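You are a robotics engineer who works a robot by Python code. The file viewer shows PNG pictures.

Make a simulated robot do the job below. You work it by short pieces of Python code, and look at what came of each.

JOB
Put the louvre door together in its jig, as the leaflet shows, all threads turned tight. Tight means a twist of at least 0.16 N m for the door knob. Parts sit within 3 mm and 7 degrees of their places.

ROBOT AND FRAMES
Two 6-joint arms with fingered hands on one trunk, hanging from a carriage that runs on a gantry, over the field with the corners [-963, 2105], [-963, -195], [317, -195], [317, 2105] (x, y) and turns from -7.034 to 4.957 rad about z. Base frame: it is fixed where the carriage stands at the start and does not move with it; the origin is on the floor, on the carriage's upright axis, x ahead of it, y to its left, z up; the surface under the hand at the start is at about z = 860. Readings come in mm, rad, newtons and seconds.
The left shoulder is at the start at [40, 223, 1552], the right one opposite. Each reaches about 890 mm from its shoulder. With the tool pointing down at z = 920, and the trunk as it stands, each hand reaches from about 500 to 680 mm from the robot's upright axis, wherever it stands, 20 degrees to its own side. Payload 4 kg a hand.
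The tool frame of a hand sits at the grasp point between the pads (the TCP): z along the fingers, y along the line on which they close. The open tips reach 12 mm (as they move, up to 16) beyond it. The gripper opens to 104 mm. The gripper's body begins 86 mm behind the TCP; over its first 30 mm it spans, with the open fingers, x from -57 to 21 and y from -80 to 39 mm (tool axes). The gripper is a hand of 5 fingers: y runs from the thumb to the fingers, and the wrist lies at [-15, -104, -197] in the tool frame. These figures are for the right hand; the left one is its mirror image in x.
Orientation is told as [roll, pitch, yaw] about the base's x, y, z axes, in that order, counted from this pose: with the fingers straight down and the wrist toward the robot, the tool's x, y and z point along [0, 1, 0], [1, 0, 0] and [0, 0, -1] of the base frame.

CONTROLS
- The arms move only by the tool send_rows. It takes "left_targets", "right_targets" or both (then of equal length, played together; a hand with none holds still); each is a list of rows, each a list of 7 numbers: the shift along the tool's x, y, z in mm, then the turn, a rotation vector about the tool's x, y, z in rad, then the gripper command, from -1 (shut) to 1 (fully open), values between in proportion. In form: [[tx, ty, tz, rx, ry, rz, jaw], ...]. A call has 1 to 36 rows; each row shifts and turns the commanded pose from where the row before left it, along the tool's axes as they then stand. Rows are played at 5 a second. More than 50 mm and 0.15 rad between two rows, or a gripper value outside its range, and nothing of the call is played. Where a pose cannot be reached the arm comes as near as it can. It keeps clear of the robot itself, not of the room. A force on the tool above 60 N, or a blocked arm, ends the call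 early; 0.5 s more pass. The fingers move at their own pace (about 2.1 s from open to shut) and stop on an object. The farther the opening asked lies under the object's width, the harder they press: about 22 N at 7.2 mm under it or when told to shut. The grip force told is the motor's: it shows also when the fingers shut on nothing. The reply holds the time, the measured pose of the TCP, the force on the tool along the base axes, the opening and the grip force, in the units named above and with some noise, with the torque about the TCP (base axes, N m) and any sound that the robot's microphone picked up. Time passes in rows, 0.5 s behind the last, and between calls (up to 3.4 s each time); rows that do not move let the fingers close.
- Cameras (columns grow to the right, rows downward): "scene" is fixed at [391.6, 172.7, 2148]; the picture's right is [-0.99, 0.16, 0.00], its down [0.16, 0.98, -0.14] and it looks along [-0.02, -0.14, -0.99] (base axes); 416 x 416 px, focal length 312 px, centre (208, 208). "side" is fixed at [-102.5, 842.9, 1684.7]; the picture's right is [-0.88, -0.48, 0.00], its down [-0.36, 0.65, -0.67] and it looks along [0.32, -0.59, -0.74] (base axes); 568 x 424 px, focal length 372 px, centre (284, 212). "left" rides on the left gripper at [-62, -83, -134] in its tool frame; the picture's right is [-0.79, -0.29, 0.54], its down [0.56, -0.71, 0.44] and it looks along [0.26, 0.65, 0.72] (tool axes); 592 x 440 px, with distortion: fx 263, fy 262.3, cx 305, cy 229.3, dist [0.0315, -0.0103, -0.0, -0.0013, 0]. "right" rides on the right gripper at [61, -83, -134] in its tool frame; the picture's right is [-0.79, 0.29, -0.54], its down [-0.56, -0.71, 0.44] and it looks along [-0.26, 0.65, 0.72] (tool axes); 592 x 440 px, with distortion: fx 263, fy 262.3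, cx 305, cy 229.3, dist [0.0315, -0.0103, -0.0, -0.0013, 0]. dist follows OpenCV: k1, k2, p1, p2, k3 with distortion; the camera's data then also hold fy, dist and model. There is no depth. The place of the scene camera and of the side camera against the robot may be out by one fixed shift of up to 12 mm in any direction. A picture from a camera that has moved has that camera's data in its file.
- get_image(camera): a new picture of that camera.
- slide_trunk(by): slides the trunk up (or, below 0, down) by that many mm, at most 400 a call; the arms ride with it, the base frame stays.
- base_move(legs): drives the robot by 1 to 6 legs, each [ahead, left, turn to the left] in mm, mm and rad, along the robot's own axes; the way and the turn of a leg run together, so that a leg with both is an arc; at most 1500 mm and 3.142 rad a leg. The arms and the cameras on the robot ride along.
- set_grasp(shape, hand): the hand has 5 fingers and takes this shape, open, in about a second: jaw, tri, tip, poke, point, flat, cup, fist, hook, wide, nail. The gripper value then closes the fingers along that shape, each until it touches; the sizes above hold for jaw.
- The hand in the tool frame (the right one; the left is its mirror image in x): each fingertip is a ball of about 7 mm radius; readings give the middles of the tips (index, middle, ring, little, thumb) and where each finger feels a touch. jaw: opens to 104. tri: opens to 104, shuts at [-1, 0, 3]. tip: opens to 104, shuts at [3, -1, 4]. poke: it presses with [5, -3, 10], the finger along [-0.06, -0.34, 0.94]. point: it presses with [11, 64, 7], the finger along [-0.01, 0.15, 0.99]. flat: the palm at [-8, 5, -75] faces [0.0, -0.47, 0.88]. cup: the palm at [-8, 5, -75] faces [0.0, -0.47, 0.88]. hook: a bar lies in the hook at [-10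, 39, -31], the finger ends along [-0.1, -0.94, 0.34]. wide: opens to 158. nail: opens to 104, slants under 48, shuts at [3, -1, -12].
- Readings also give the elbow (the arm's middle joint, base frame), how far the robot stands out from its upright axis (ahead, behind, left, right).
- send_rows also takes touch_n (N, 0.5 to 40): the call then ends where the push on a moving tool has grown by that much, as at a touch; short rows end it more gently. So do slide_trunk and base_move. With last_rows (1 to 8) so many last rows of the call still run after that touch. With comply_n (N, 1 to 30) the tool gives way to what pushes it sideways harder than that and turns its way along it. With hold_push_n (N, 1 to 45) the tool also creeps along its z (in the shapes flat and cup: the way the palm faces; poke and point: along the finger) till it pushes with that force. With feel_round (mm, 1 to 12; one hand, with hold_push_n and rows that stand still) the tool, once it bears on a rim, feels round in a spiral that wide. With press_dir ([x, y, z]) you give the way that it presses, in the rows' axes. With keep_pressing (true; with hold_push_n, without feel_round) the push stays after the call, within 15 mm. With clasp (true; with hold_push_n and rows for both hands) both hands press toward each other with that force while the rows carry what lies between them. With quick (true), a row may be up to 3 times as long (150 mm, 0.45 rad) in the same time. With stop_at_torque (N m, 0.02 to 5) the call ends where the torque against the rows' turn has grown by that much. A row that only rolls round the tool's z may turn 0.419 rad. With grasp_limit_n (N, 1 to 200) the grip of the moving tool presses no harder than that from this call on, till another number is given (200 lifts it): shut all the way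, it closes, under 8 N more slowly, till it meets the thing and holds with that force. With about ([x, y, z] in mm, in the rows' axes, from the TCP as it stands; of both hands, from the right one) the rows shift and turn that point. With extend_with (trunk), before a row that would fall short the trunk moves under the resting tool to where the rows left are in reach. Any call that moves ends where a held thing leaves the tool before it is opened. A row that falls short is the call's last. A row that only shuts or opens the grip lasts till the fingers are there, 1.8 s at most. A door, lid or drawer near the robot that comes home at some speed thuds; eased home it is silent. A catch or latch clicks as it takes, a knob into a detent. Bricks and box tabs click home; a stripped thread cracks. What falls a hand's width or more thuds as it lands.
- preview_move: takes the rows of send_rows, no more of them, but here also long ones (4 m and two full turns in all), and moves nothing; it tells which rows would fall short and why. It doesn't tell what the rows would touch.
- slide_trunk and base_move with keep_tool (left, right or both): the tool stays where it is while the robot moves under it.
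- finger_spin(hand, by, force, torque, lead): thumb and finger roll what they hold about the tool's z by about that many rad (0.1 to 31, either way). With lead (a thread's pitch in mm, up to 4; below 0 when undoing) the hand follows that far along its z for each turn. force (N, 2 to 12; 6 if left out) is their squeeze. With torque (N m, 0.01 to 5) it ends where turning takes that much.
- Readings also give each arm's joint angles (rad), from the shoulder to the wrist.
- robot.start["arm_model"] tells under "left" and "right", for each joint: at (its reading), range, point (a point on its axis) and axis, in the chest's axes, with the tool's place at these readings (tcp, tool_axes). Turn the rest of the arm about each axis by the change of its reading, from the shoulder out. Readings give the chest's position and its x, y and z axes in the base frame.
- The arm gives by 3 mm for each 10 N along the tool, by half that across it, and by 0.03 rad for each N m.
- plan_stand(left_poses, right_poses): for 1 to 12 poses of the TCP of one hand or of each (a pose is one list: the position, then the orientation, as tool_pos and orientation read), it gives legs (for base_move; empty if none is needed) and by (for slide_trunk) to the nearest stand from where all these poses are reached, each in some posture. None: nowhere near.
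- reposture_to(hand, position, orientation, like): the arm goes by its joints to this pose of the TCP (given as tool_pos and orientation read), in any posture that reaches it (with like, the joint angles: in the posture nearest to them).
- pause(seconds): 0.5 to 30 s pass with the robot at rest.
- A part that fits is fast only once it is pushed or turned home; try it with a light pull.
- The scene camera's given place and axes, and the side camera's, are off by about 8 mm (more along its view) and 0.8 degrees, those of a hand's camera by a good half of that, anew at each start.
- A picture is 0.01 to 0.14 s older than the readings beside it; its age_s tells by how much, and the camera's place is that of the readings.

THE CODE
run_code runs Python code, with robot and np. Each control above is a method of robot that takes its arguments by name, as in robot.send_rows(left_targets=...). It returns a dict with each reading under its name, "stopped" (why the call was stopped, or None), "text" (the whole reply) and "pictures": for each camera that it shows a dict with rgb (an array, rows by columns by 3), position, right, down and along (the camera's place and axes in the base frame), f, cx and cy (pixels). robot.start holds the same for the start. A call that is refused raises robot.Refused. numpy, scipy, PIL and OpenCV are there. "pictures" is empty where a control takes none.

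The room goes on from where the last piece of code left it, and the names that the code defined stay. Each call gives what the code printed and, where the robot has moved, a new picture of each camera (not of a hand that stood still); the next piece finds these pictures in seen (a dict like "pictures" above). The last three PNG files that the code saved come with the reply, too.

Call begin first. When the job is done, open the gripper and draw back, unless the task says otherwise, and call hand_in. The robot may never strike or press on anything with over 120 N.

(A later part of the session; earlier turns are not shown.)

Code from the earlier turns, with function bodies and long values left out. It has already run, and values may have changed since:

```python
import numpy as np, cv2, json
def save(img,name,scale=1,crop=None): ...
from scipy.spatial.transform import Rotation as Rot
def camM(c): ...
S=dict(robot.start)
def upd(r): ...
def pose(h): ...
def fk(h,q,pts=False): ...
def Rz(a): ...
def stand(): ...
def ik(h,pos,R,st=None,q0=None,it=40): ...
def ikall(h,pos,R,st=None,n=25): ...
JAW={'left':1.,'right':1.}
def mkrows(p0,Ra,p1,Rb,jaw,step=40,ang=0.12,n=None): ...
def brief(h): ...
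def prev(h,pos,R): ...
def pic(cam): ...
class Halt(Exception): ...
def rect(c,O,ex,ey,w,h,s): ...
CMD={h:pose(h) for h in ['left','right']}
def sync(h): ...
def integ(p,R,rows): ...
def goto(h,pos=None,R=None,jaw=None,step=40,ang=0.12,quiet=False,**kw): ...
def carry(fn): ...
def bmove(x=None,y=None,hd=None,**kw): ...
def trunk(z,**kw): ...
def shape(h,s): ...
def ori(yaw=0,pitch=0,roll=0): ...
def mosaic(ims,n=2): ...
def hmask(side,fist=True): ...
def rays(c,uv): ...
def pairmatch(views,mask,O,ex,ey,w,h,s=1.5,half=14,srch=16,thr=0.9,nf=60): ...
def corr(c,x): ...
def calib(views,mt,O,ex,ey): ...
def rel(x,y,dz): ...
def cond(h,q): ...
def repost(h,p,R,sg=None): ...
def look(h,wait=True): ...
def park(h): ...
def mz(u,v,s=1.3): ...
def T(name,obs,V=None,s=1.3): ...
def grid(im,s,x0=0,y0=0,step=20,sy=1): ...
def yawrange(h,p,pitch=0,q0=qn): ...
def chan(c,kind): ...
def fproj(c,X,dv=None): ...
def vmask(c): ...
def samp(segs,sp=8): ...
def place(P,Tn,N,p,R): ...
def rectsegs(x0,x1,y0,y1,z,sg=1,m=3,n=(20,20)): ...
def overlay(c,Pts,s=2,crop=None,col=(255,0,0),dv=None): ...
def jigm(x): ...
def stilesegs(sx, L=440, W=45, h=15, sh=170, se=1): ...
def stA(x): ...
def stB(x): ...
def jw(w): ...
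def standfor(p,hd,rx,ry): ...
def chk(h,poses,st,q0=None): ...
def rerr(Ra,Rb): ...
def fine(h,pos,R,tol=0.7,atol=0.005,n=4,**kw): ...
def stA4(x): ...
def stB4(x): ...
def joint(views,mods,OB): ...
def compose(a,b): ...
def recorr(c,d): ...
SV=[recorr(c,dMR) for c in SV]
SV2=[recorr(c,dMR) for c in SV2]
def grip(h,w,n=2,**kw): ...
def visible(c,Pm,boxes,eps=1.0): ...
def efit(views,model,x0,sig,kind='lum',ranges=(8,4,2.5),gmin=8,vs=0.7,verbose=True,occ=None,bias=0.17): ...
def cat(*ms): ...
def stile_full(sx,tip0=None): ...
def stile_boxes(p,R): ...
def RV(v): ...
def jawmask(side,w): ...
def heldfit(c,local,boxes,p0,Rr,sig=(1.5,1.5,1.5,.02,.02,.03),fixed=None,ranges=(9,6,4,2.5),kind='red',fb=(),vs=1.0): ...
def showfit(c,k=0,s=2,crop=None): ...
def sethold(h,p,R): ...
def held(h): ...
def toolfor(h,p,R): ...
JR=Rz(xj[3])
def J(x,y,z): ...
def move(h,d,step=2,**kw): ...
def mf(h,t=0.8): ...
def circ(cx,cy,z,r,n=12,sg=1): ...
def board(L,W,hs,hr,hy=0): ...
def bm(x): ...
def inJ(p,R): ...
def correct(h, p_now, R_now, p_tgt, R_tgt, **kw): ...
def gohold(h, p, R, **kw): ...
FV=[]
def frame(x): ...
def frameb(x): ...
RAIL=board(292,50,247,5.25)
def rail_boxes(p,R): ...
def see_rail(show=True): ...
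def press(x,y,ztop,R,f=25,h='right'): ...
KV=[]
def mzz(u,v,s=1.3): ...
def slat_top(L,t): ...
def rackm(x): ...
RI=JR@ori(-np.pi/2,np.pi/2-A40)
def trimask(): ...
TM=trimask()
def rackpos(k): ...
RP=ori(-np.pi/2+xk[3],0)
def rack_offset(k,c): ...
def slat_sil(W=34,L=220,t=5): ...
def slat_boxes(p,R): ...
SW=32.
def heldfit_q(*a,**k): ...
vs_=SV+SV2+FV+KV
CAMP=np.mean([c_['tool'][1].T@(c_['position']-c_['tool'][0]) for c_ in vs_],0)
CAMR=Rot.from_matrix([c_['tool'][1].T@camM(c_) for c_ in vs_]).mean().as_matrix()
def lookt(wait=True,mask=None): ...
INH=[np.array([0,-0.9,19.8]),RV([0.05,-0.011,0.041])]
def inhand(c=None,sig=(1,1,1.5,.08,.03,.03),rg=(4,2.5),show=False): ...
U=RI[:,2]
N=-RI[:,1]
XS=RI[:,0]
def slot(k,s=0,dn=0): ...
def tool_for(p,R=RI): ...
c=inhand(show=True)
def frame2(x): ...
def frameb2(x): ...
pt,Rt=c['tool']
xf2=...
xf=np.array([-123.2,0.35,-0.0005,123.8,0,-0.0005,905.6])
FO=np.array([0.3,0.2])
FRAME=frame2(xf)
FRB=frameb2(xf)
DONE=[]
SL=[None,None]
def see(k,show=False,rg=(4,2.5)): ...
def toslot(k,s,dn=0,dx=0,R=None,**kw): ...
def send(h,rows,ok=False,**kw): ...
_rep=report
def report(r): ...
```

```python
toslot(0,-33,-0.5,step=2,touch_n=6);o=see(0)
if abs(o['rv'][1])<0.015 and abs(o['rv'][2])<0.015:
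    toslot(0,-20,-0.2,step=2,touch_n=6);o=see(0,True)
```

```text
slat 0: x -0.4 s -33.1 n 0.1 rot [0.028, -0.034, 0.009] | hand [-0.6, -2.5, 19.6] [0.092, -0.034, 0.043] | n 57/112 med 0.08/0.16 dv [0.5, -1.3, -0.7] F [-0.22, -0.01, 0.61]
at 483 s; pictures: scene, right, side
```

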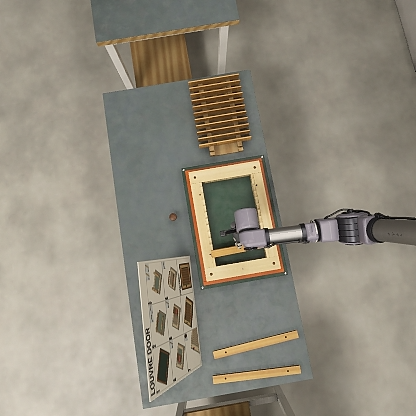

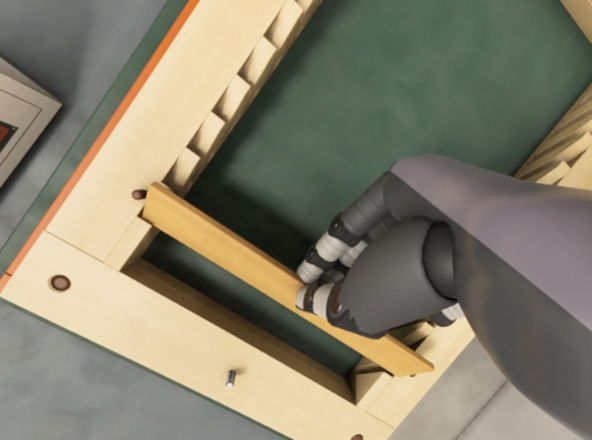

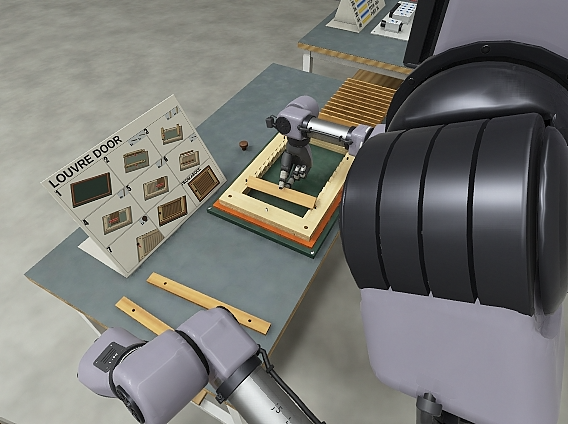

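```python
toslot(0,-33,0,dx=0.9,R=SL[1],step=0.7);o=see(0)
toslot(0,-32,-0.5,dx=0.7,step=1,ang=0.01);o=see(0,True)
```

```text
slat 0: x 0.8 s -32.5 n -0.2 rot [0.003, -0.004, 0.009] | hand [-0.0, -2.0, 19.6] [0.066, -0.005, 0.044] | n 56/112 med 0.08/0.13 dv [0.8, -0.6, -0.1] F [-0.12, 0.07, -0.27]
slat 0: x 0.5 s -32.9 n -1.0 rot [-0.001, 0.009, 0.003] | hand [-0.0, -2.0, 19.6] [0.064, 0.002, 0.044] | n 56/115 med 0.07/0.13 dv [1.1, 0.3, -0.9] F [0.25, -0.07, -0.38]
at 486 s; pictures: scene, side, a.png
```

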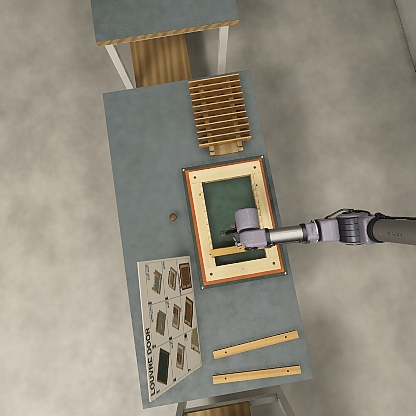

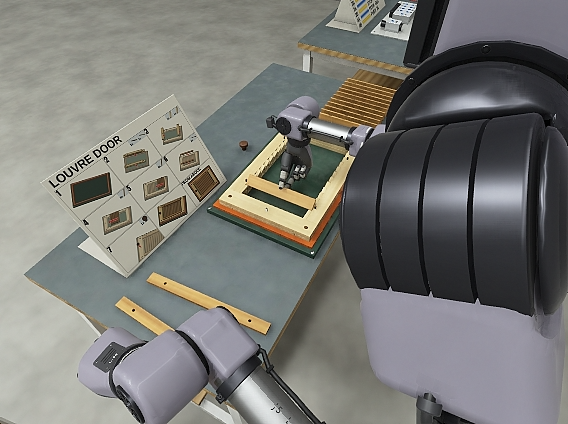

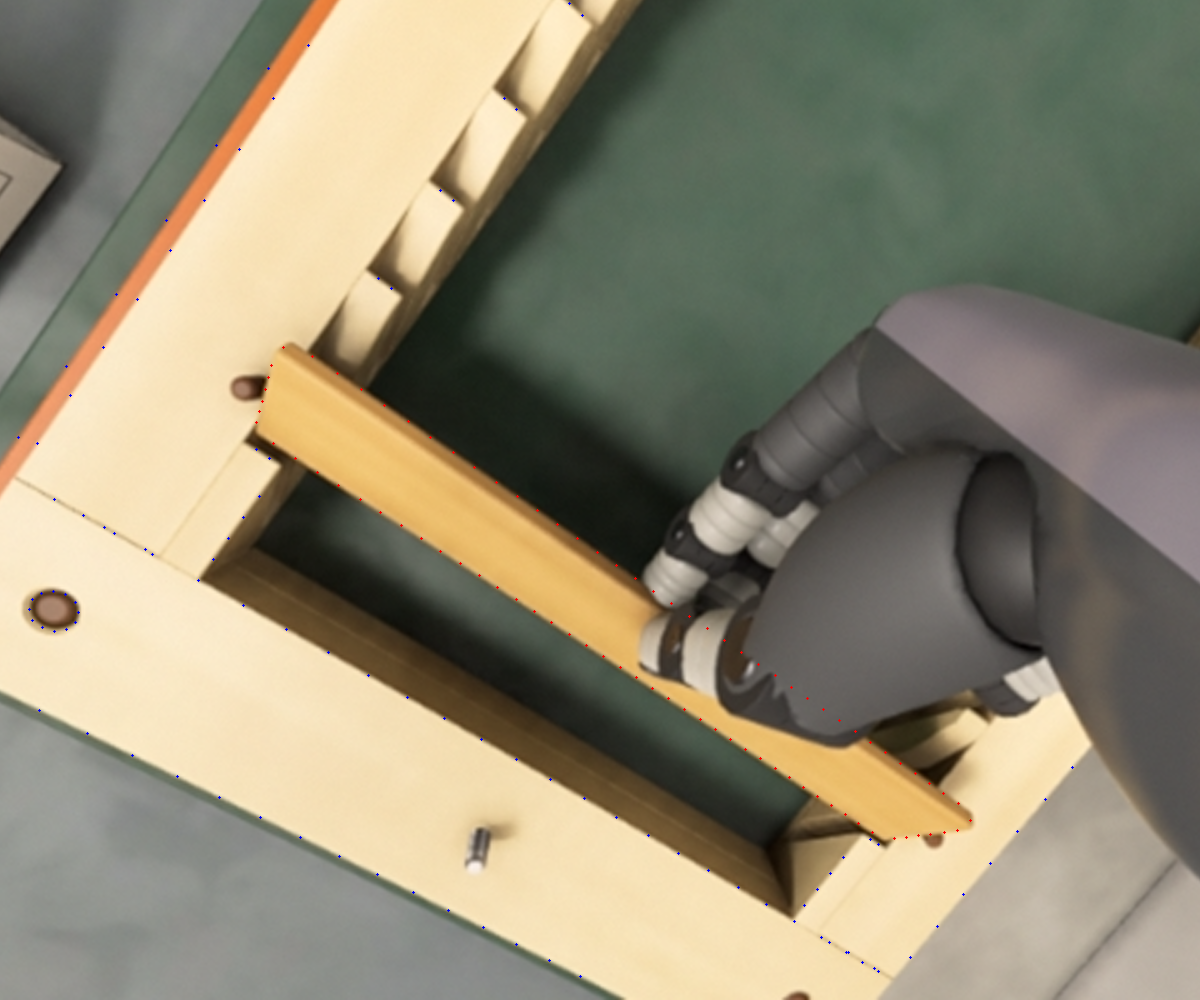

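```python
FO[0]=1.0
toslot(0,-20,-0.2,step=2,touch_n=6);o=see(0)
if abs(o['rv'][1])<0.02 and abs(o['rv'][2])<0.015 and o['s']>-23:
    toslot(0,-8,0,step=2,touch_n=6);o=see(0)
    toslot(0,0,0,step=2,touch_n=6);o=see(0,True)
```

```text
slat 0: x -0.2 s -19.5 n 0.0 rot [0.004, 0.008, -0.006] | hand [-0.2, -2.0, 19.6] [0.069, 0.01, 0.04] | n 52/110 med 0.07/0.19 dv [0.3, 0.0, 0.2] F [-0.96, -0.17, 0.0]
slat 0: x -0.0 s -8.6 n -0.6 rot [0.006, 0.005, -0.001] | hand [-0.1, -2.1, 19.7] [0.079, 0.012, 0.035] | n 45/107 med 0.06/0.20 dv [0.2, -0.0, -0.6] F [-2.1, 0.16, 0.16]
slat 0: x -0.1 s 0.1 n -0.0 rot [0.008, 0.014, -0.002] | hand [0.3, -2.1, 19.6] [0.081, 0.028, 0.04] | n 42/103 med 0.05/0.16 dv [0.7, 0.2, -0.5] F [-2.72, -1.07, -0.15]
at 492 s; pictures: scene, right, side, a.png
```

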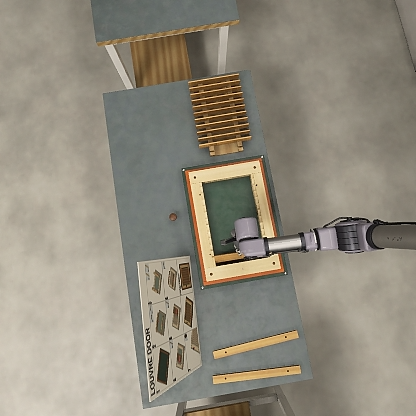

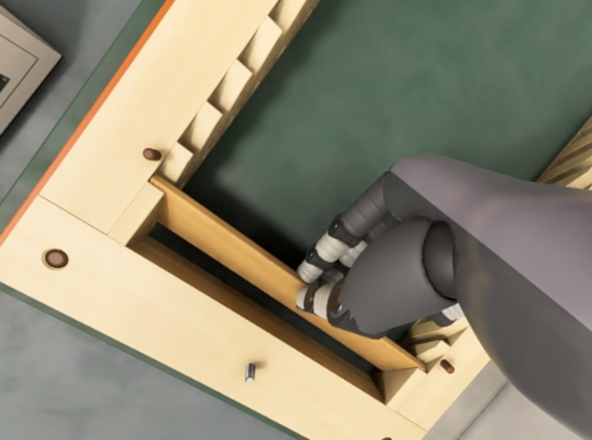

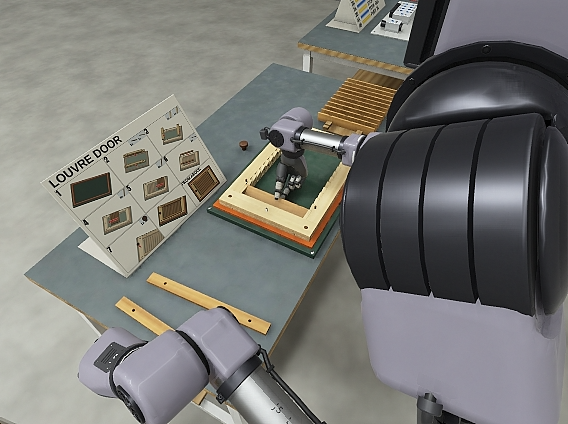

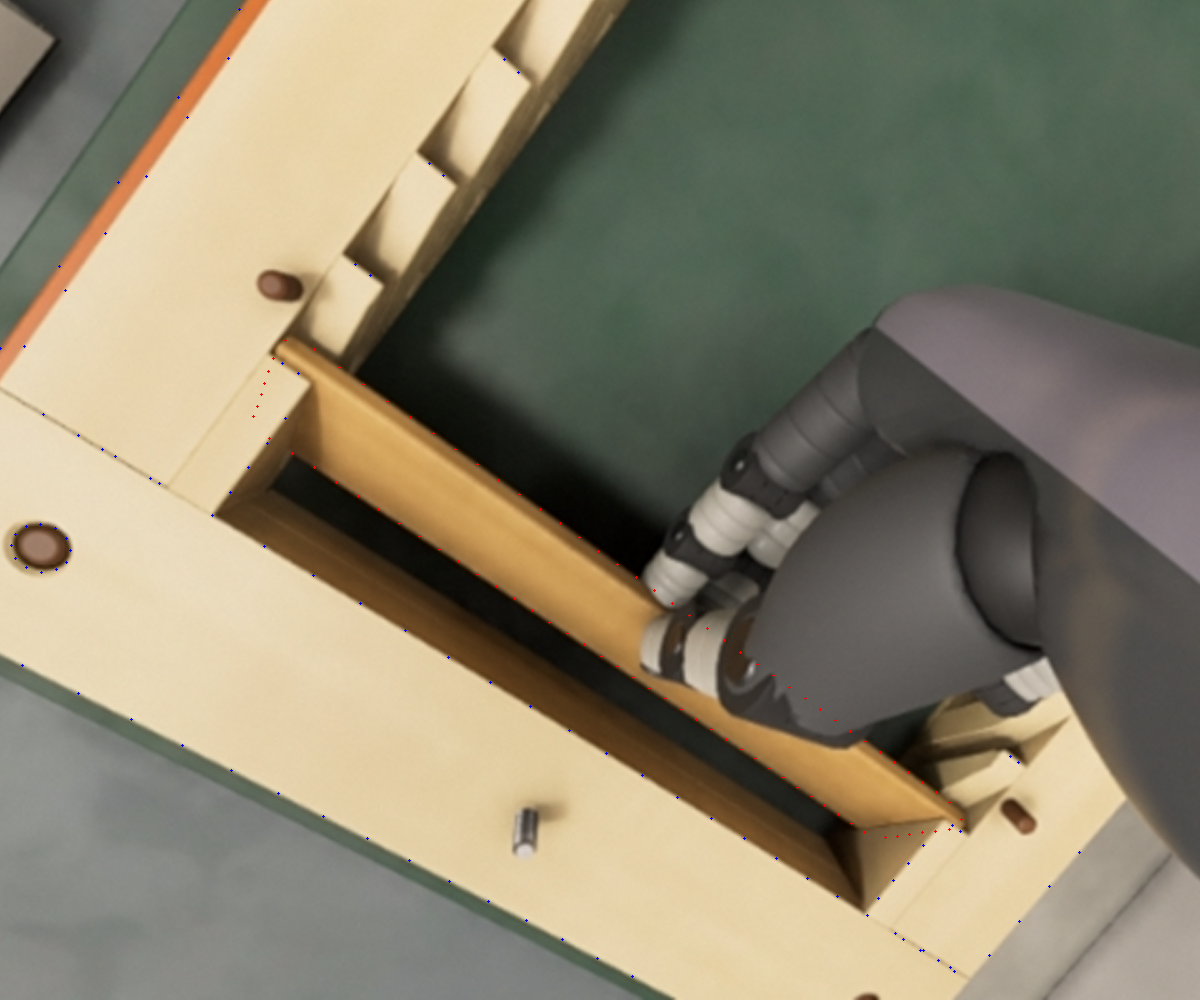

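```python
FO[0]=0.55
def seated(ks,c=None,s0=1.0,show=False,rg=(4,2.5)):
    if c is None: c=lookt()
    efit([c],lambda x:FRAME,[0.],[1.],'red',ranges=(4,2.5),occ=lambda x:FRB+[b for j in set(DONE)|set(ks) for b in slat_boxes(slot(j,1.2),RI)],vs=1.,verbose=False)
    c2=dict(c);c2['position']=c['position']+efit.dv[0];res=[];pts=[]
    loc=samp([((-98,-2.5,-16),(98,-2.5,-16),(0,0,1),40)])
    for k in ks:
        mod=lambda x:place(*loc,slot(k,x[0],-0.4),RI@RV([0,x[1],0]))
        x=efit([c2],mod,[s0,0],[4,.03],'red',ranges=rg,vs=0.01,verbose=False,gmin=4);pts.append(mod(x)[0])
        res.append((k,round(x[0]-110*x[1],1),round(x[0]+110*x[1],1),len(efit.obs[0][0])))
    print('seated (k, s far, s near, n):',[tuple(float(v) for v in r_) for r_ in res])
    if show: save(overlay(c2,np.concatenate(pts),2.5)[100:1100,100:1300],'a.png')
    return res
move('right',-0.7*XS+0.5*U,1,quiet=True)
grip('right',13,2)
move('right',-18*U,4,quiet=True);move('right',(0,-5,20),8,quiet=True)
DONE.append(0);seated([0],show=True)
```

```text
right pos [273.9 183.7 905.4] ori [0.031, 0.8, -1.511] F [ 0.  -0.5  1. ] T [ 0.   -0.01 -0.01] w 12.9 g 0.1 stop: None
  tips [[7.7, 13.8, 4.1], [-9.6, 13.9, 4.7], [-25.9, -6.8, -56.6], [-42.3, -8.8, -61.2], [-0.4, -14.8, 2.7]] []
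seated (k, s far, s near, n): [(0.0, -1.4, -0.4, 20.0)]
at 497 s; pictures: scene, right, side, a.png
```

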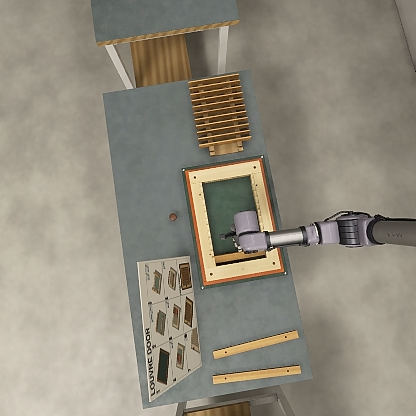

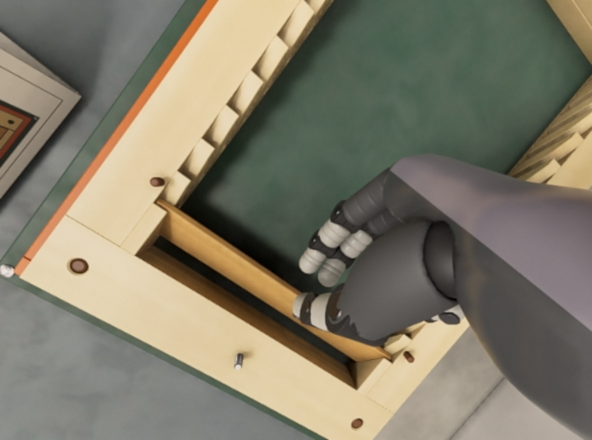

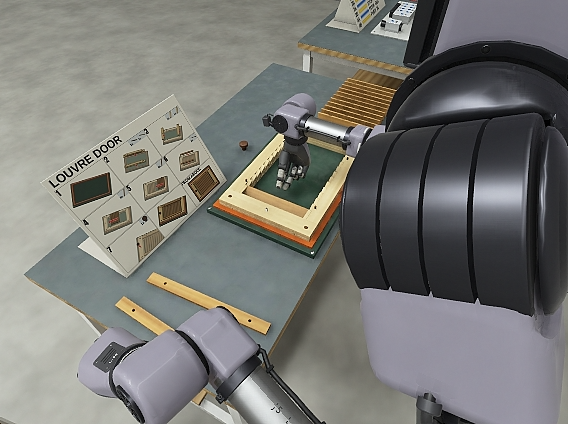

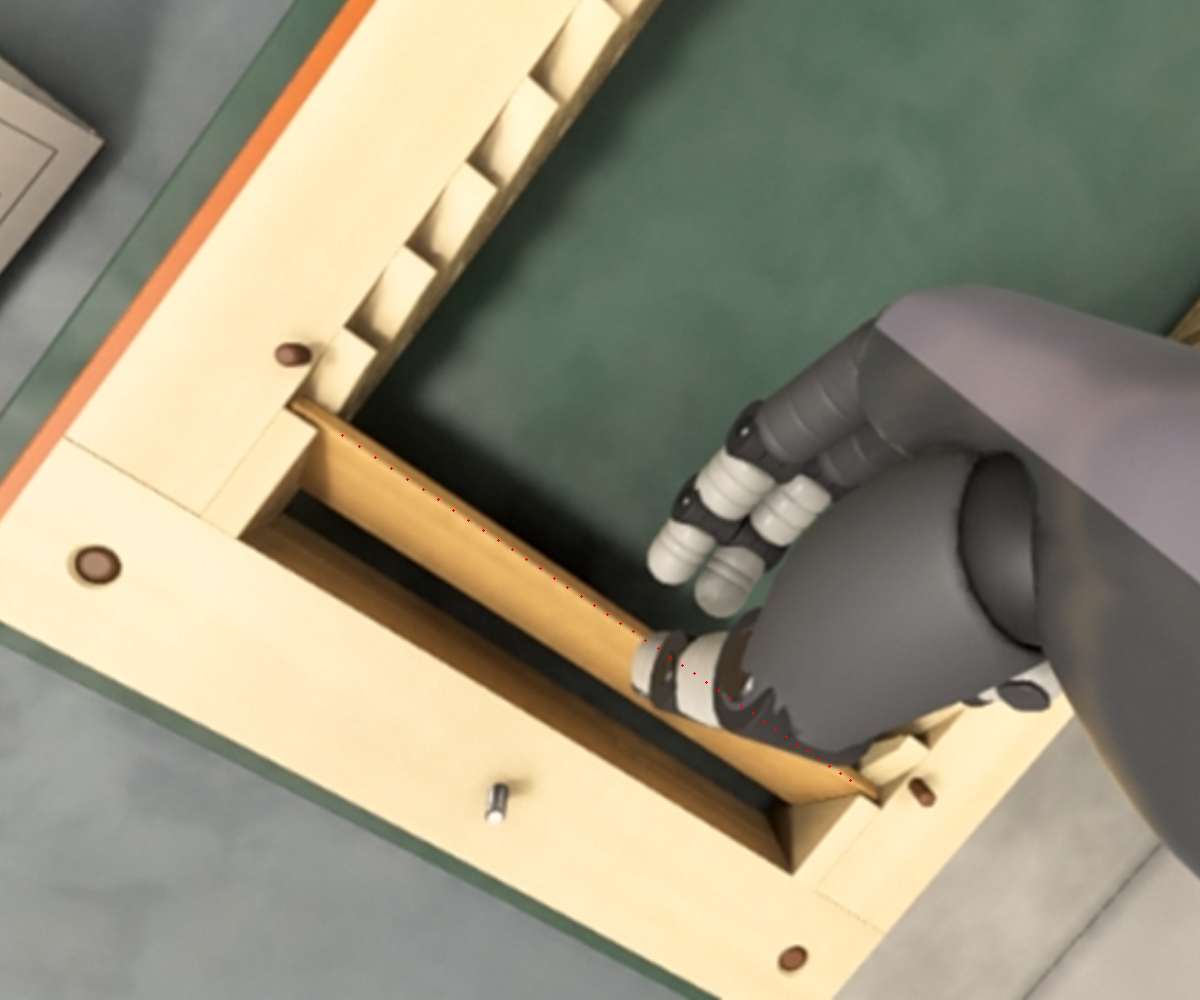

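```python
def seated(ks,c=None,s0=1.0,show=False,rg=(4,2.5)):
    if c is None: c=lookt()
    efit([c],lambda x:FRAME,[0.],[1.],'red',ranges=(4,2.5),occ=lambda x:FRB+[b for j in set(DONE)|set(ks) for b in slat_boxes(slot(j,1.2),RI)],vs=1.,verbose=False)
    c2=dict(c);c2['position']=c['position']+efit.dv[0];res=[];pts=[]
    loc=samp([((-98,2.5,-16),(98,2.5,-16),(0,-1,0),50)])
    for k in ks:
        mod=lambda x:place(*loc,slot(k,x[0],-0.4),RI@RV([0,x[1],0]))
        x=efit([c2],mod,[s0,0],[4,.03],'rb',ranges=rg,vs=0.01,verbose=False,gmin=6);pts.append(mod(x)[0])
        res.append((k,round(x[0]-110*x[1],1),round(x[0]+110*x[1],1),len(efit.obs[0][0])))
    print('seated (k, s far, s near, n):',[tuple(float(v) for v in r_) for r_ in res])
    if show: save(overlay(c2,np.concatenate(pts),2.5)[100:1100,100:1300],'a.png')
    return res
seated([0])
def pick(k,g=4.5):
    pr=rackpos(k)
    goto('right',CMD['right'][0]*[1,1,0]+[0,0,965],step=20,quiet=True)
    goto('right',rel(425,-340,0)*[1,1,0]+[0,0,968],RP,jaw=jw(13),quiet=True)
    bmove(-175,max(-193,pr[1]+340),0 if abs(stand()[2])>0.04 else None)
    goto('right',pr+[0,0.5,20],RP,step=20,quiet=True)
    c=lookt();dx=rack_offset(k,c);pt,Rt=c['tool']
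    if len(efit.obs[0][0])<8 or np.abs(dx).max()>4: raise Halt('rack fit')
    pg=pr+dx+[0,0.3,3.7-g]
    D=RP@Rt.T
    goto('right',CMD['right'][0]+(pg-pt)*[1,1,0]+[0,0,-5],D@CMD['right'][1],step=5,quiet=True)
    r=move('right',[0,0,pg[2]-pt[2]+5],4,touch_n=8,quiet=True)
    if r['stopped']: brief('right');raise Halt('touch on descent')
    send('right',[[0,0,0,0,0,0,-1]]*3)
    tc=S.get('right_touch')
    move('right',(0,0,20),5,quiet=True);move('right',(0,0,50),15,quiet=True)
    INH[0]=np.array([0,-1.,19.7-g]);INH[1]=RV([0.05,0,0.03])
    if S['right_grasp_force']<10 or tc is None or tc[0] is None or tc[4] is None: brief('right');raise Halt('grip')
def carry_to(k):
    goto('right',rel(435,-320,0)*[1,1,0]+[0,0,968],RI@INH[1].T,step=20,ang=0.08,quiet=True)
    bmove(-165,slot(k)[1]+270)
    goto('right',*tool_for(slot(k,-58,8)),step=15,quiet=True)
    o=see(k,rg=(7,4,2.5));o=see(k)
    if o['n1']<30 or o['m1']>0.2: raise Halt('slat fit')
    return o
def insert(k,send_s=0.5):
    toslot(k,-44,-0.3,step=6);o=see(k)
    for i in range(3):
        if abs(o['x'])<0.3 and abs(o['n']+0.3)<1 and np.abs(o['rv'][1:]).max()<0.006: break
        toslot(k,-43,-0.3,step=3);o=see(k)
    toslot(k,-33,-0.4,step=2.5,touch_n=6);o=see(k)
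    for i in range(3):
        if abs(o['rv'][1])<0.014: break
        sg=1 if o['rv'][1]<0 else -1
        toslot(k,o['s'],o['n'],dx=o['x']+0.8*sg,R=SL[1],step=0.7);o=see(k)
    if abs(o['rv'][1])>0.014: raise Halt('end caught')
    for s_ in [-20,-8,send_s]:
        if s_>send_s: continue
        toslot(k,s_,-0.2,step=2.5,touch_n=6);o=see(k,s_==send_s)
        if abs(o['rv'][1])>0.025 or abs(o['rv'][2])>0.02 or o['s']<s_-3: raise Halt('jam')
    return o
def release(k):
    send('right',[[0,0,0,0,0,0,jw(12)]]*2)
    move('right',-20*U,4,quiet=True);move('right',(0,-5,20),8,quiet=True)
    DONE.append(k);return seated([k],show=True)
pick(1);carry_to(1);insert(1,2.0)
```

```text
seated (k, s far, s near, n): [(0.0, 0.4, -0.1, 24.0)]
base [-176.7, 67.4, -0.006]
rack offset [-0.03 -0.73  0.09] n 26 med 0.18
  >> touch
right pos [ 245.9 -273.5  902.2] ori [0.003, -0.008, -1.566] F [-1.1  0.6  2.2] T [-0.09  0.03 -0.02] w 12.2 g 0.1 stop: stopped in row 4 (right hand): the force on the tool changed by as much as was asked; the commanded pose now lies on the row's line, as far along as the tool got
Traceback (most recent call last):
  File "code69", line 60, in <module>
    pick(1);carry_to(1);insert(1,2.0)
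    ~~~~^^^
  File "code69", line 27, in pick
    if r['stopped']: brief('right');raise Halt('touch on descent')
                                    ^^^^^^^^^^^^^^^^^^^^^^^^^^^^^^
Halt: touch on descent
at 507 s; pictures: scene, right, left, side
```

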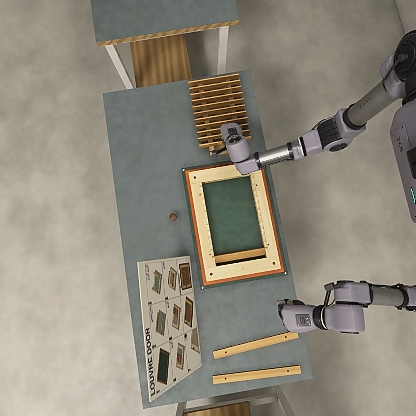

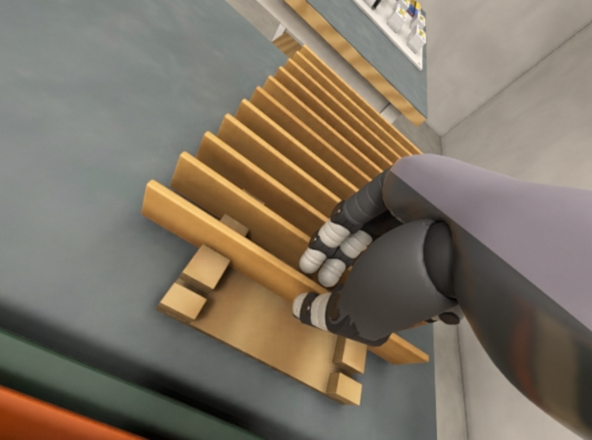

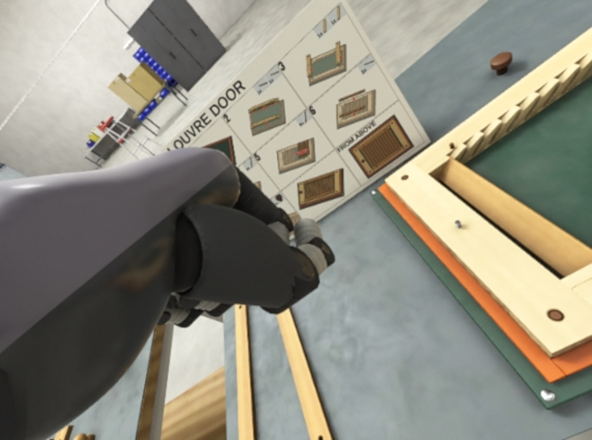

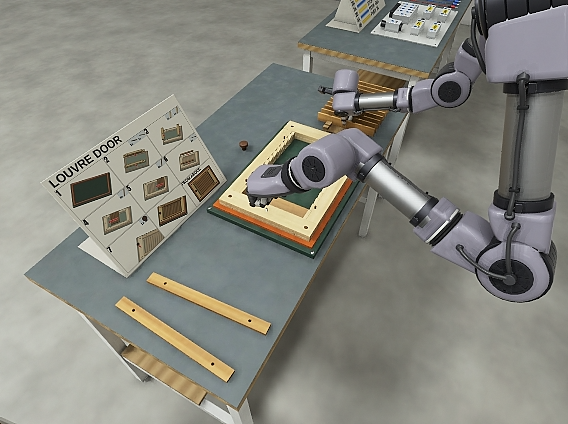

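```python
def pick(k,g=1.7,go=True):
    pr=rackpos(k)
    if go:
        goto('right',CMD['right'][0]*[1,1,0]+[0,0,965],step=20,quiet=True)
        goto('right',rel(425,-340,0)*[1,1,0]+[0,0,968],RP,quiet=True)
        bmove(-175,max(-193,pr[1]+340),0 if abs(stand()[2])>0.04 else None)
    goto('right',pr+[0,0.5,18],RP,jaw=jw(9),step=20,quiet=True)
    c=lookt();dx=rack_offset(k,c);pt,Rt=c['tool']
    if len(efit.obs[0][0])<8 or np.abs(dx).max()>4: raise Halt('rack fit')
    pg=pr+dx+[0,0.5,3.7-g]
    D=RP@Rt.T
    goto('right',CMD['right'][0]+(pg-pt)*[1,1,0]+[0,0,-4],D@CMD['right'][1],step=5,quiet=True)
    r=move('right',[0,0,pg[2]-pt[2]+4],3,touch_n=8,quiet=True)
    print('  at depth',S['right_tool_pos'],S['right_wrist_force'],S['right_width'])
    if r['stopped'] and S['right_tool_pos'][2]>902.8: brief('right');raise Halt('touch on descent')
    send('right',[[0,0,0,0,0,0,-1]]*3)
    tc=S.get('right_touch')
    if S['right_grasp_force']<10 or tc is None or tc[0] is None or tc[4] is None: brief('right');raise Halt('grip')
    move('right',(0,0,20),5,quiet=True);move('right',(0,0,48),15,quiet=True)
    INH[0]=np.array([0,-1.3,19.7-g]);INH[1]=RV([0.05,0,0.03])
move('right',(0,0,15),5,quiet=True)
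pick(1,go=False);carry_to(1);insert(1,2.0)
```

```text
rack offset [ 0.2  -0.46 -0.6 ] n 27 med 0.23
  at depth [247.1, -273.0, 901.3] [-1.6, 0.1, 3.9] 8.3
base [-158.8, 439.0, -0.012]
slat 1: x -0.5 s -55.8 n 6.9 rot [0.007, -0.007, -0.003] | hand [-1.9, -0.4, 18.9] [0.052, -0.011, 0.031] | n 55/127 med 0.07/0.15 dv [0.6, -0.6, -0.3] F [0.14, 0.31, 0.08]
slat 1: x -0.6 s -55.9 n 7.0 rot [0.004, -0.003, -0.005] | hand [-2.1, -0.5, 18.8] [0.05, -0.007, 0.028] | n 55/128 med 0.11/0.14 dv [0.6, -0.5, -0.3] F [0.1, 0.06, -0.2]
slat 1: x -0.0 s -44.0 n -0.6 rot [0.007, -0.004, -0.006] | hand [-2.1, -0.4, 18.9] [0.052, -0.007, 0.029] | n 55/117 med 0.09/0.12 dv [0.2, -0.2, -0.8] F [-0.2, -0.08, -0.21]
slat 1: x -0.1 s -33.1 n -0.8 rot [0.008, 0.0, 0.004] | hand [-1.9, -0.3, 18.9] [0.061, -0.01, 0.03] | n 55/106 med 0.07/0.18 dv [0.7, -0.5, -0.4] F [0.27, -0.3, -0.27]
slat 1: x 0.2 s -19.5 n 0.4 rot [0.005, 0.007, -0.002] | hand [-1.9, -0.5, 18.6] [0.068, -0.004, 0.023] | n 51/98 med 0.07/0.21 dv [0.1, 0.6, -0.6] F [-0.15, 0.17, -0.26]
slat 1: x 0.4 s -8.7 n 0.3 rot [0.01, 0.005, -0.002] | hand [-1.9, -0.5, 18.7] [0.072, -0.005, 0.023] | n 46/99 med 0.09/0.20 dv [0.2, 0.6, -0.1] F [-1.61, -0.26, -0.26]
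slat 1: x -0.1 s 2.5 n -1.8 rot [-0.01, 0.038, -0.029] | hand [-2.2, 0.5, 20.0] [0.069, 0.039, 0.001] | n 25/93 med 0.09/0.19 dv [0.4, -0.2, -0.7] F [-1.13, -0.55, 1.59]
Traceback (most recent call last):
  File "code70", line 23, in <module>
    pick(1,go=False);carry_to(1);insert(1,2.0)
                                 ~~~~~~^^^^^^^
  File "code69", line 54, in insert
    if abs(o['rv'][1])>0.025 or abs(o['rv'][2])>0.02 or o['s']<s_-3: raise Halt('jam')
                                                                     ^^^^^^^^^^^^^^^^^
Halt: jam
at 532 s; pictures: scene, right, left, side, a.png
```

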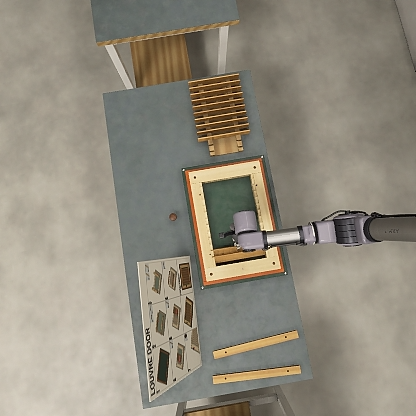

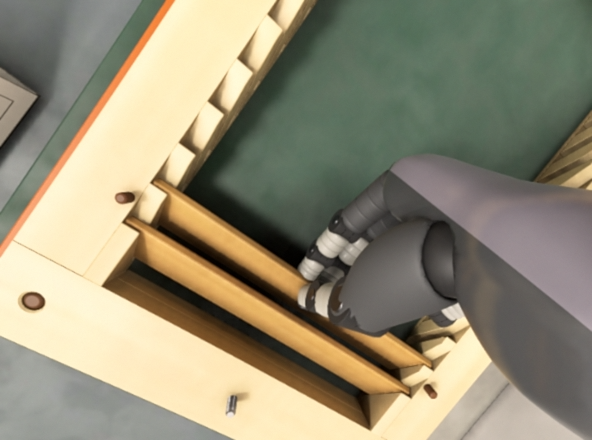

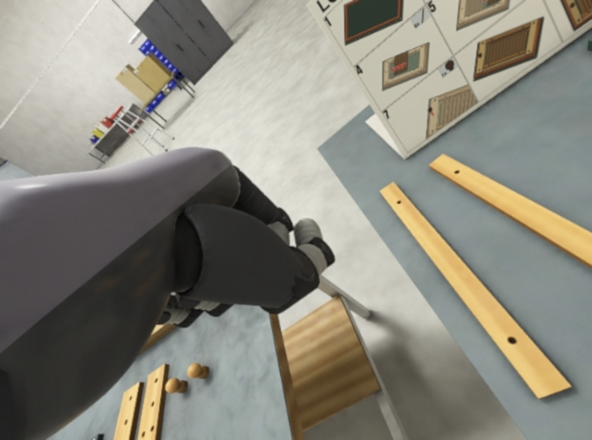

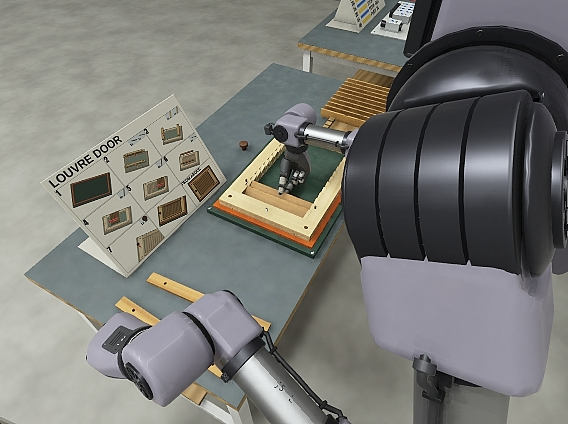

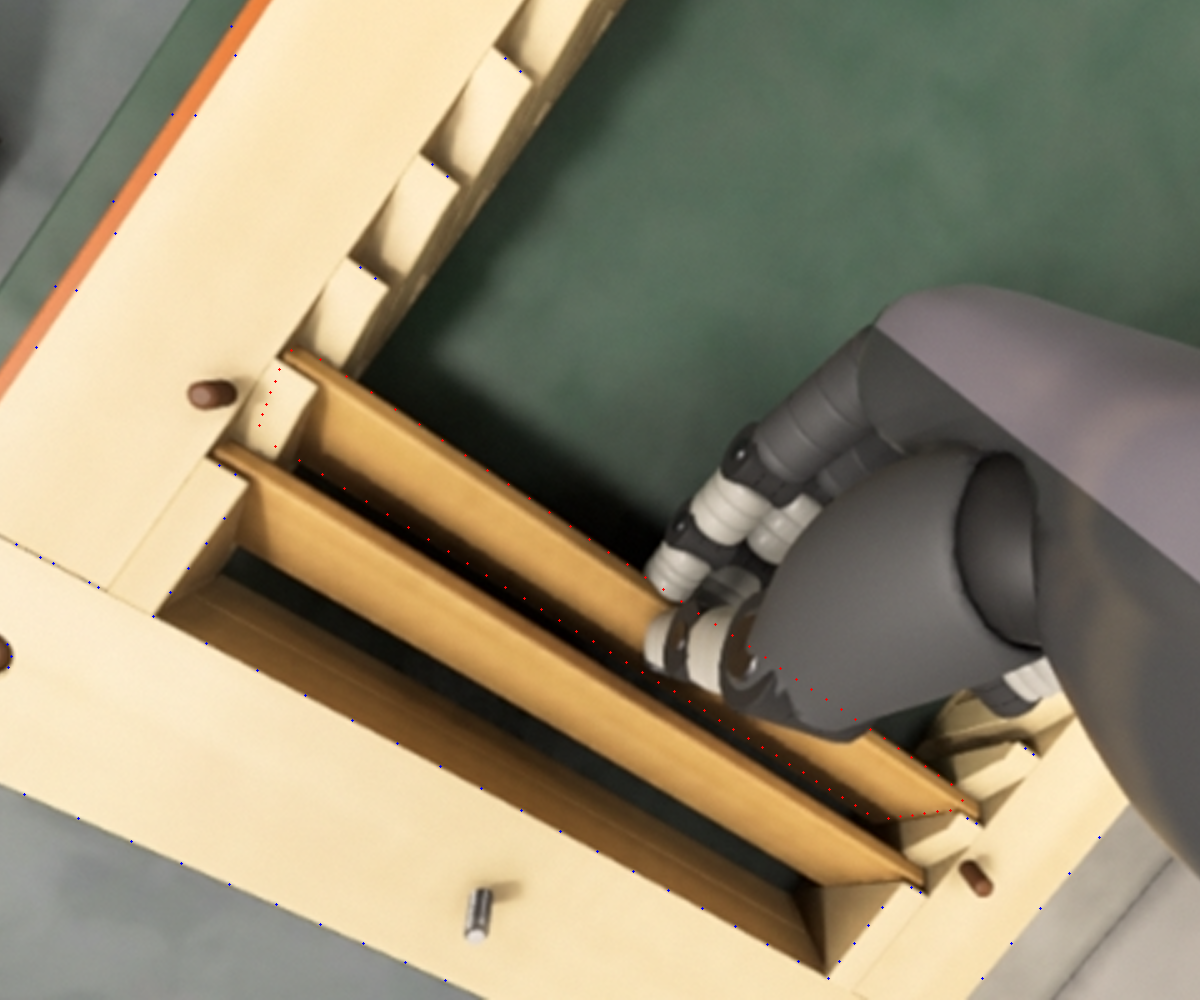

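```python
release(1)
def insert(k,send_s=1.2):
    toslot(k,-44,-0.3,step=6);o=see(k)
    for i in range(3):
        if abs(o['x'])<0.3 and abs(o['n']+0.3)<1 and np.abs(o['rv'][1:]).max()<0.007: break
        toslot(k,-43,-0.3,step=3);o=see(k)
    toslot(k,-33,-0.4,step=2.5,touch_n=6);o=see(k)
    for i in range(3):
        if abs(o['rv'][1])<0.014: break
        sg=1 if o['rv'][1]<0 else -1
        toslot(k,o['s'],o['n'],dx=o['x']+0.8*sg,R=SL[1],step=0.7);o=see(k)
    if abs(o['rv'][1])>0.014: raise Halt('end caught')
    s_=min(-19,send_s)
    toslot(k,s_,-0.2,step=2.5,touch_n=6);o=see(k,True)
    if abs(o['rv'][1])>0.02 or abs(o['rv'][2])>0.02 or o['s']<s_-3: raise Halt('jam')
    if send_s>-19:
        r=toslot(k,send_s,-0.2,step=2.5,touch_n=6);print('  end',r['stopped'] is not None,S['right_wrist_force'])
    return o
pick(2);carry_to(2);insert(2,-22)
send('right',[[0,0,0,0,0,0,jw(10)]]*2)
c=lookt();save(c,'b.png',2);seated([2],c)
```

```text
seated (k, s far, s near, n): [(1.0, 1.0, 0.2, 24.0)]
base [-171.6, 40.3, -0.021]
rack offset [-0.07  0.06 -0.3 ] n 26 med 0.12
  at depth [246.9, -302.8, 901.9] [-0.9, -0.5, 3.1] 10.0
base [-164.2, 415.2, -0.027]
slat 2: x 2.2 s -55.7 n 8.6 rot [0.02, -0.026, -0.012] | hand [-1.5, -1.6, 18.7] [0.064, -0.019, 0.023] | n 55/132 med 0.10/0.15 dv [0.5, 0.5, -0.7] F [-0.05, -0.36, -0.49]
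slat 2: x 2.2 s -55.8 n 8.5 rot [0.021, -0.028, -0.011] | hand [-1.5, -1.5, 18.7] [0.065, -0.021, 0.023] | n 54/132 med 0.08/0.14 dv [0.5, 0.5, -0.7] F [0.2, 0.08, -0.65]
slat 2: x 1.8 s -43.1 n 0.2 rot [-0.002, 0.002, -0.012] | hand [-1.2, -1.7, 19.5] [0.061, -0.022, 0.014] | n 55/114 med 0.07/0.19 dv [-0.2, -0.5, -0.4] F [0.02, 0.09, -0.51]
slat 2: x -0.3 s -43.7 n -0.4 rot [0.001, -0.0, 0.003] | hand [-1.0, -1.6, 19.5] [0.063, -0.027, 0.017] | n 55/100 med 0.09/0.14 dv [-0.1, -0.1, -1.2] F [-0.38, 0.06, -0.08]
slat 2: x -0.6 s -31.9 n -0.4 rot [0.007, 0.001, 0.003] | hand [-1.1, -1.6, 19.5] [0.07, -0.026, 0.016] | n 55/100 med 0.08/0.16 dv [0.7, -0.3, -0.6] F [0.34, -0.05, -0.29]
slat 2: x 0.0 s -22.4 n -0.4 rot [0.007, 0.004, -0.004] | hand [-1.2, -1.8, 19.3] [0.076, -0.021, 0.009] | n 53/98 med 0.09/0.15 dv [0.8, 0.9, -0.6] F [-0.04, -0.1, -0.44]
seated (k, s far, s near, n): [(2.0, 2.0, 1.7, 25.0)]
at 566 s; pictures: scene, right, left, side, a.png, b.png
```

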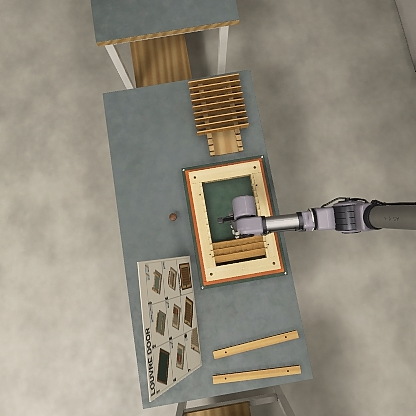

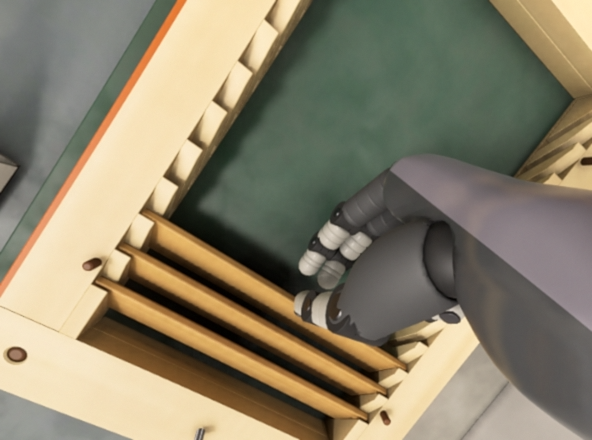

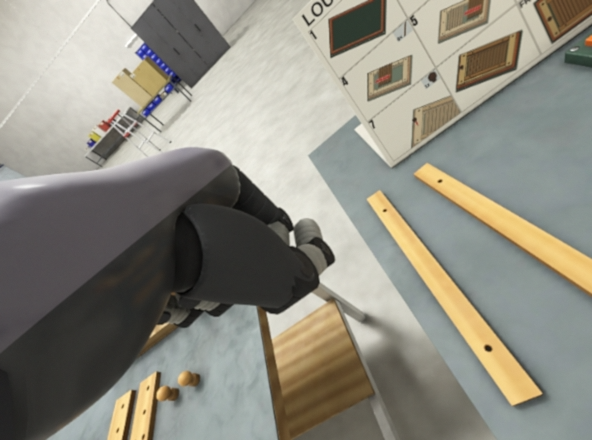

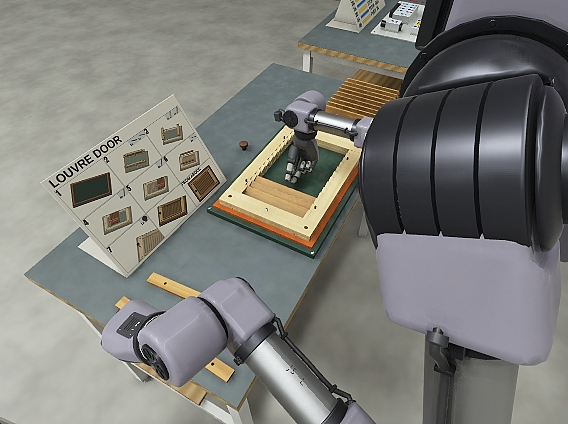

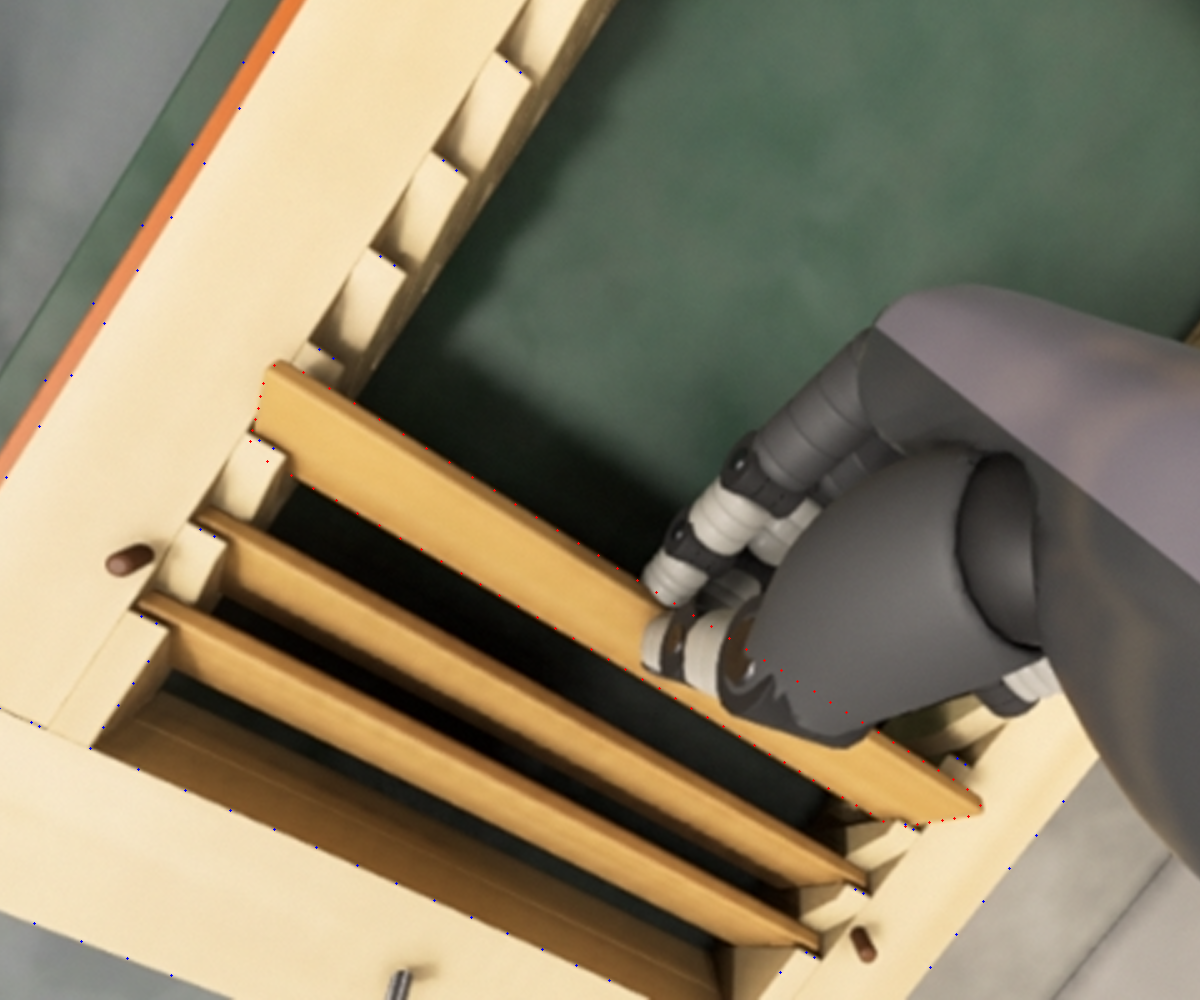

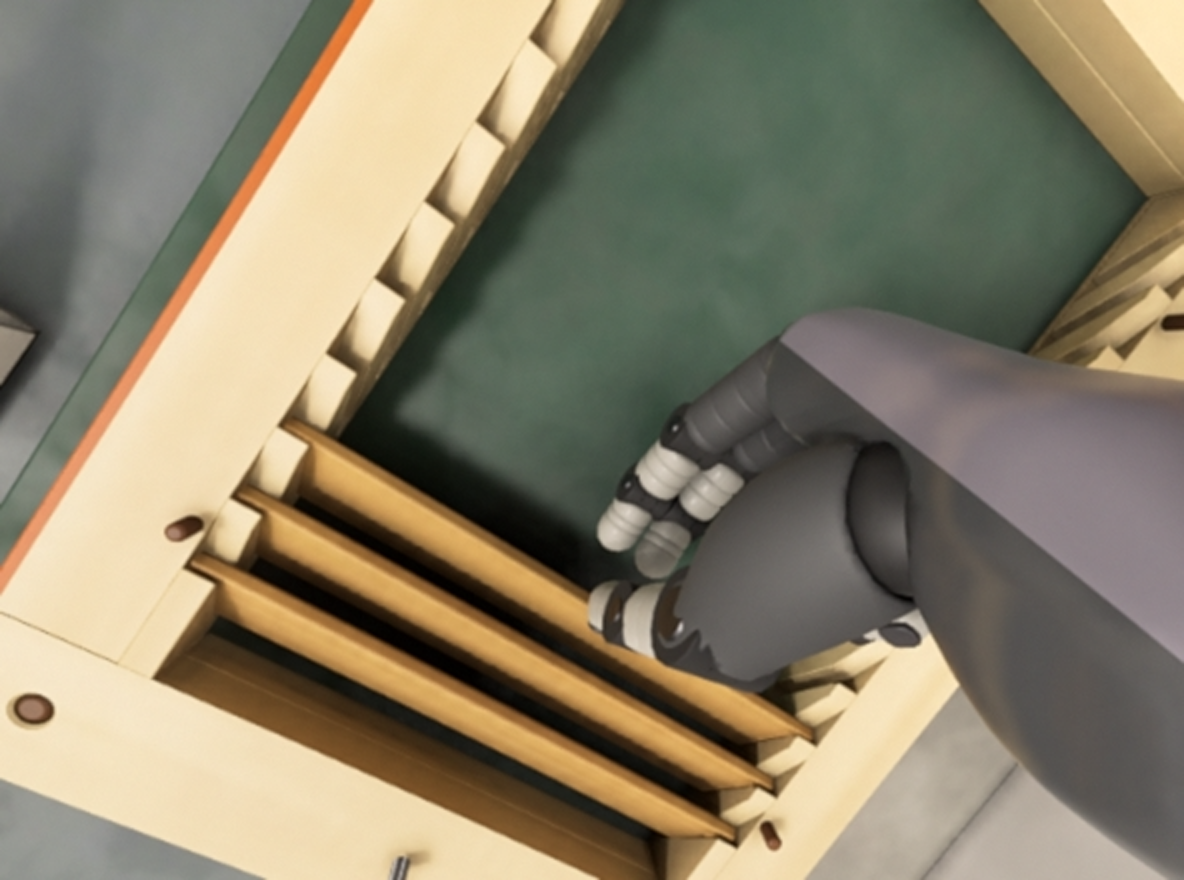

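```python
move('right',(0,-5,15),8,quiet=True);DONE.append(2)
pt,Rt=o_c=c['tool']
c=see_c=None
```

```text
at 566 s; pictures: scene, right, side
```

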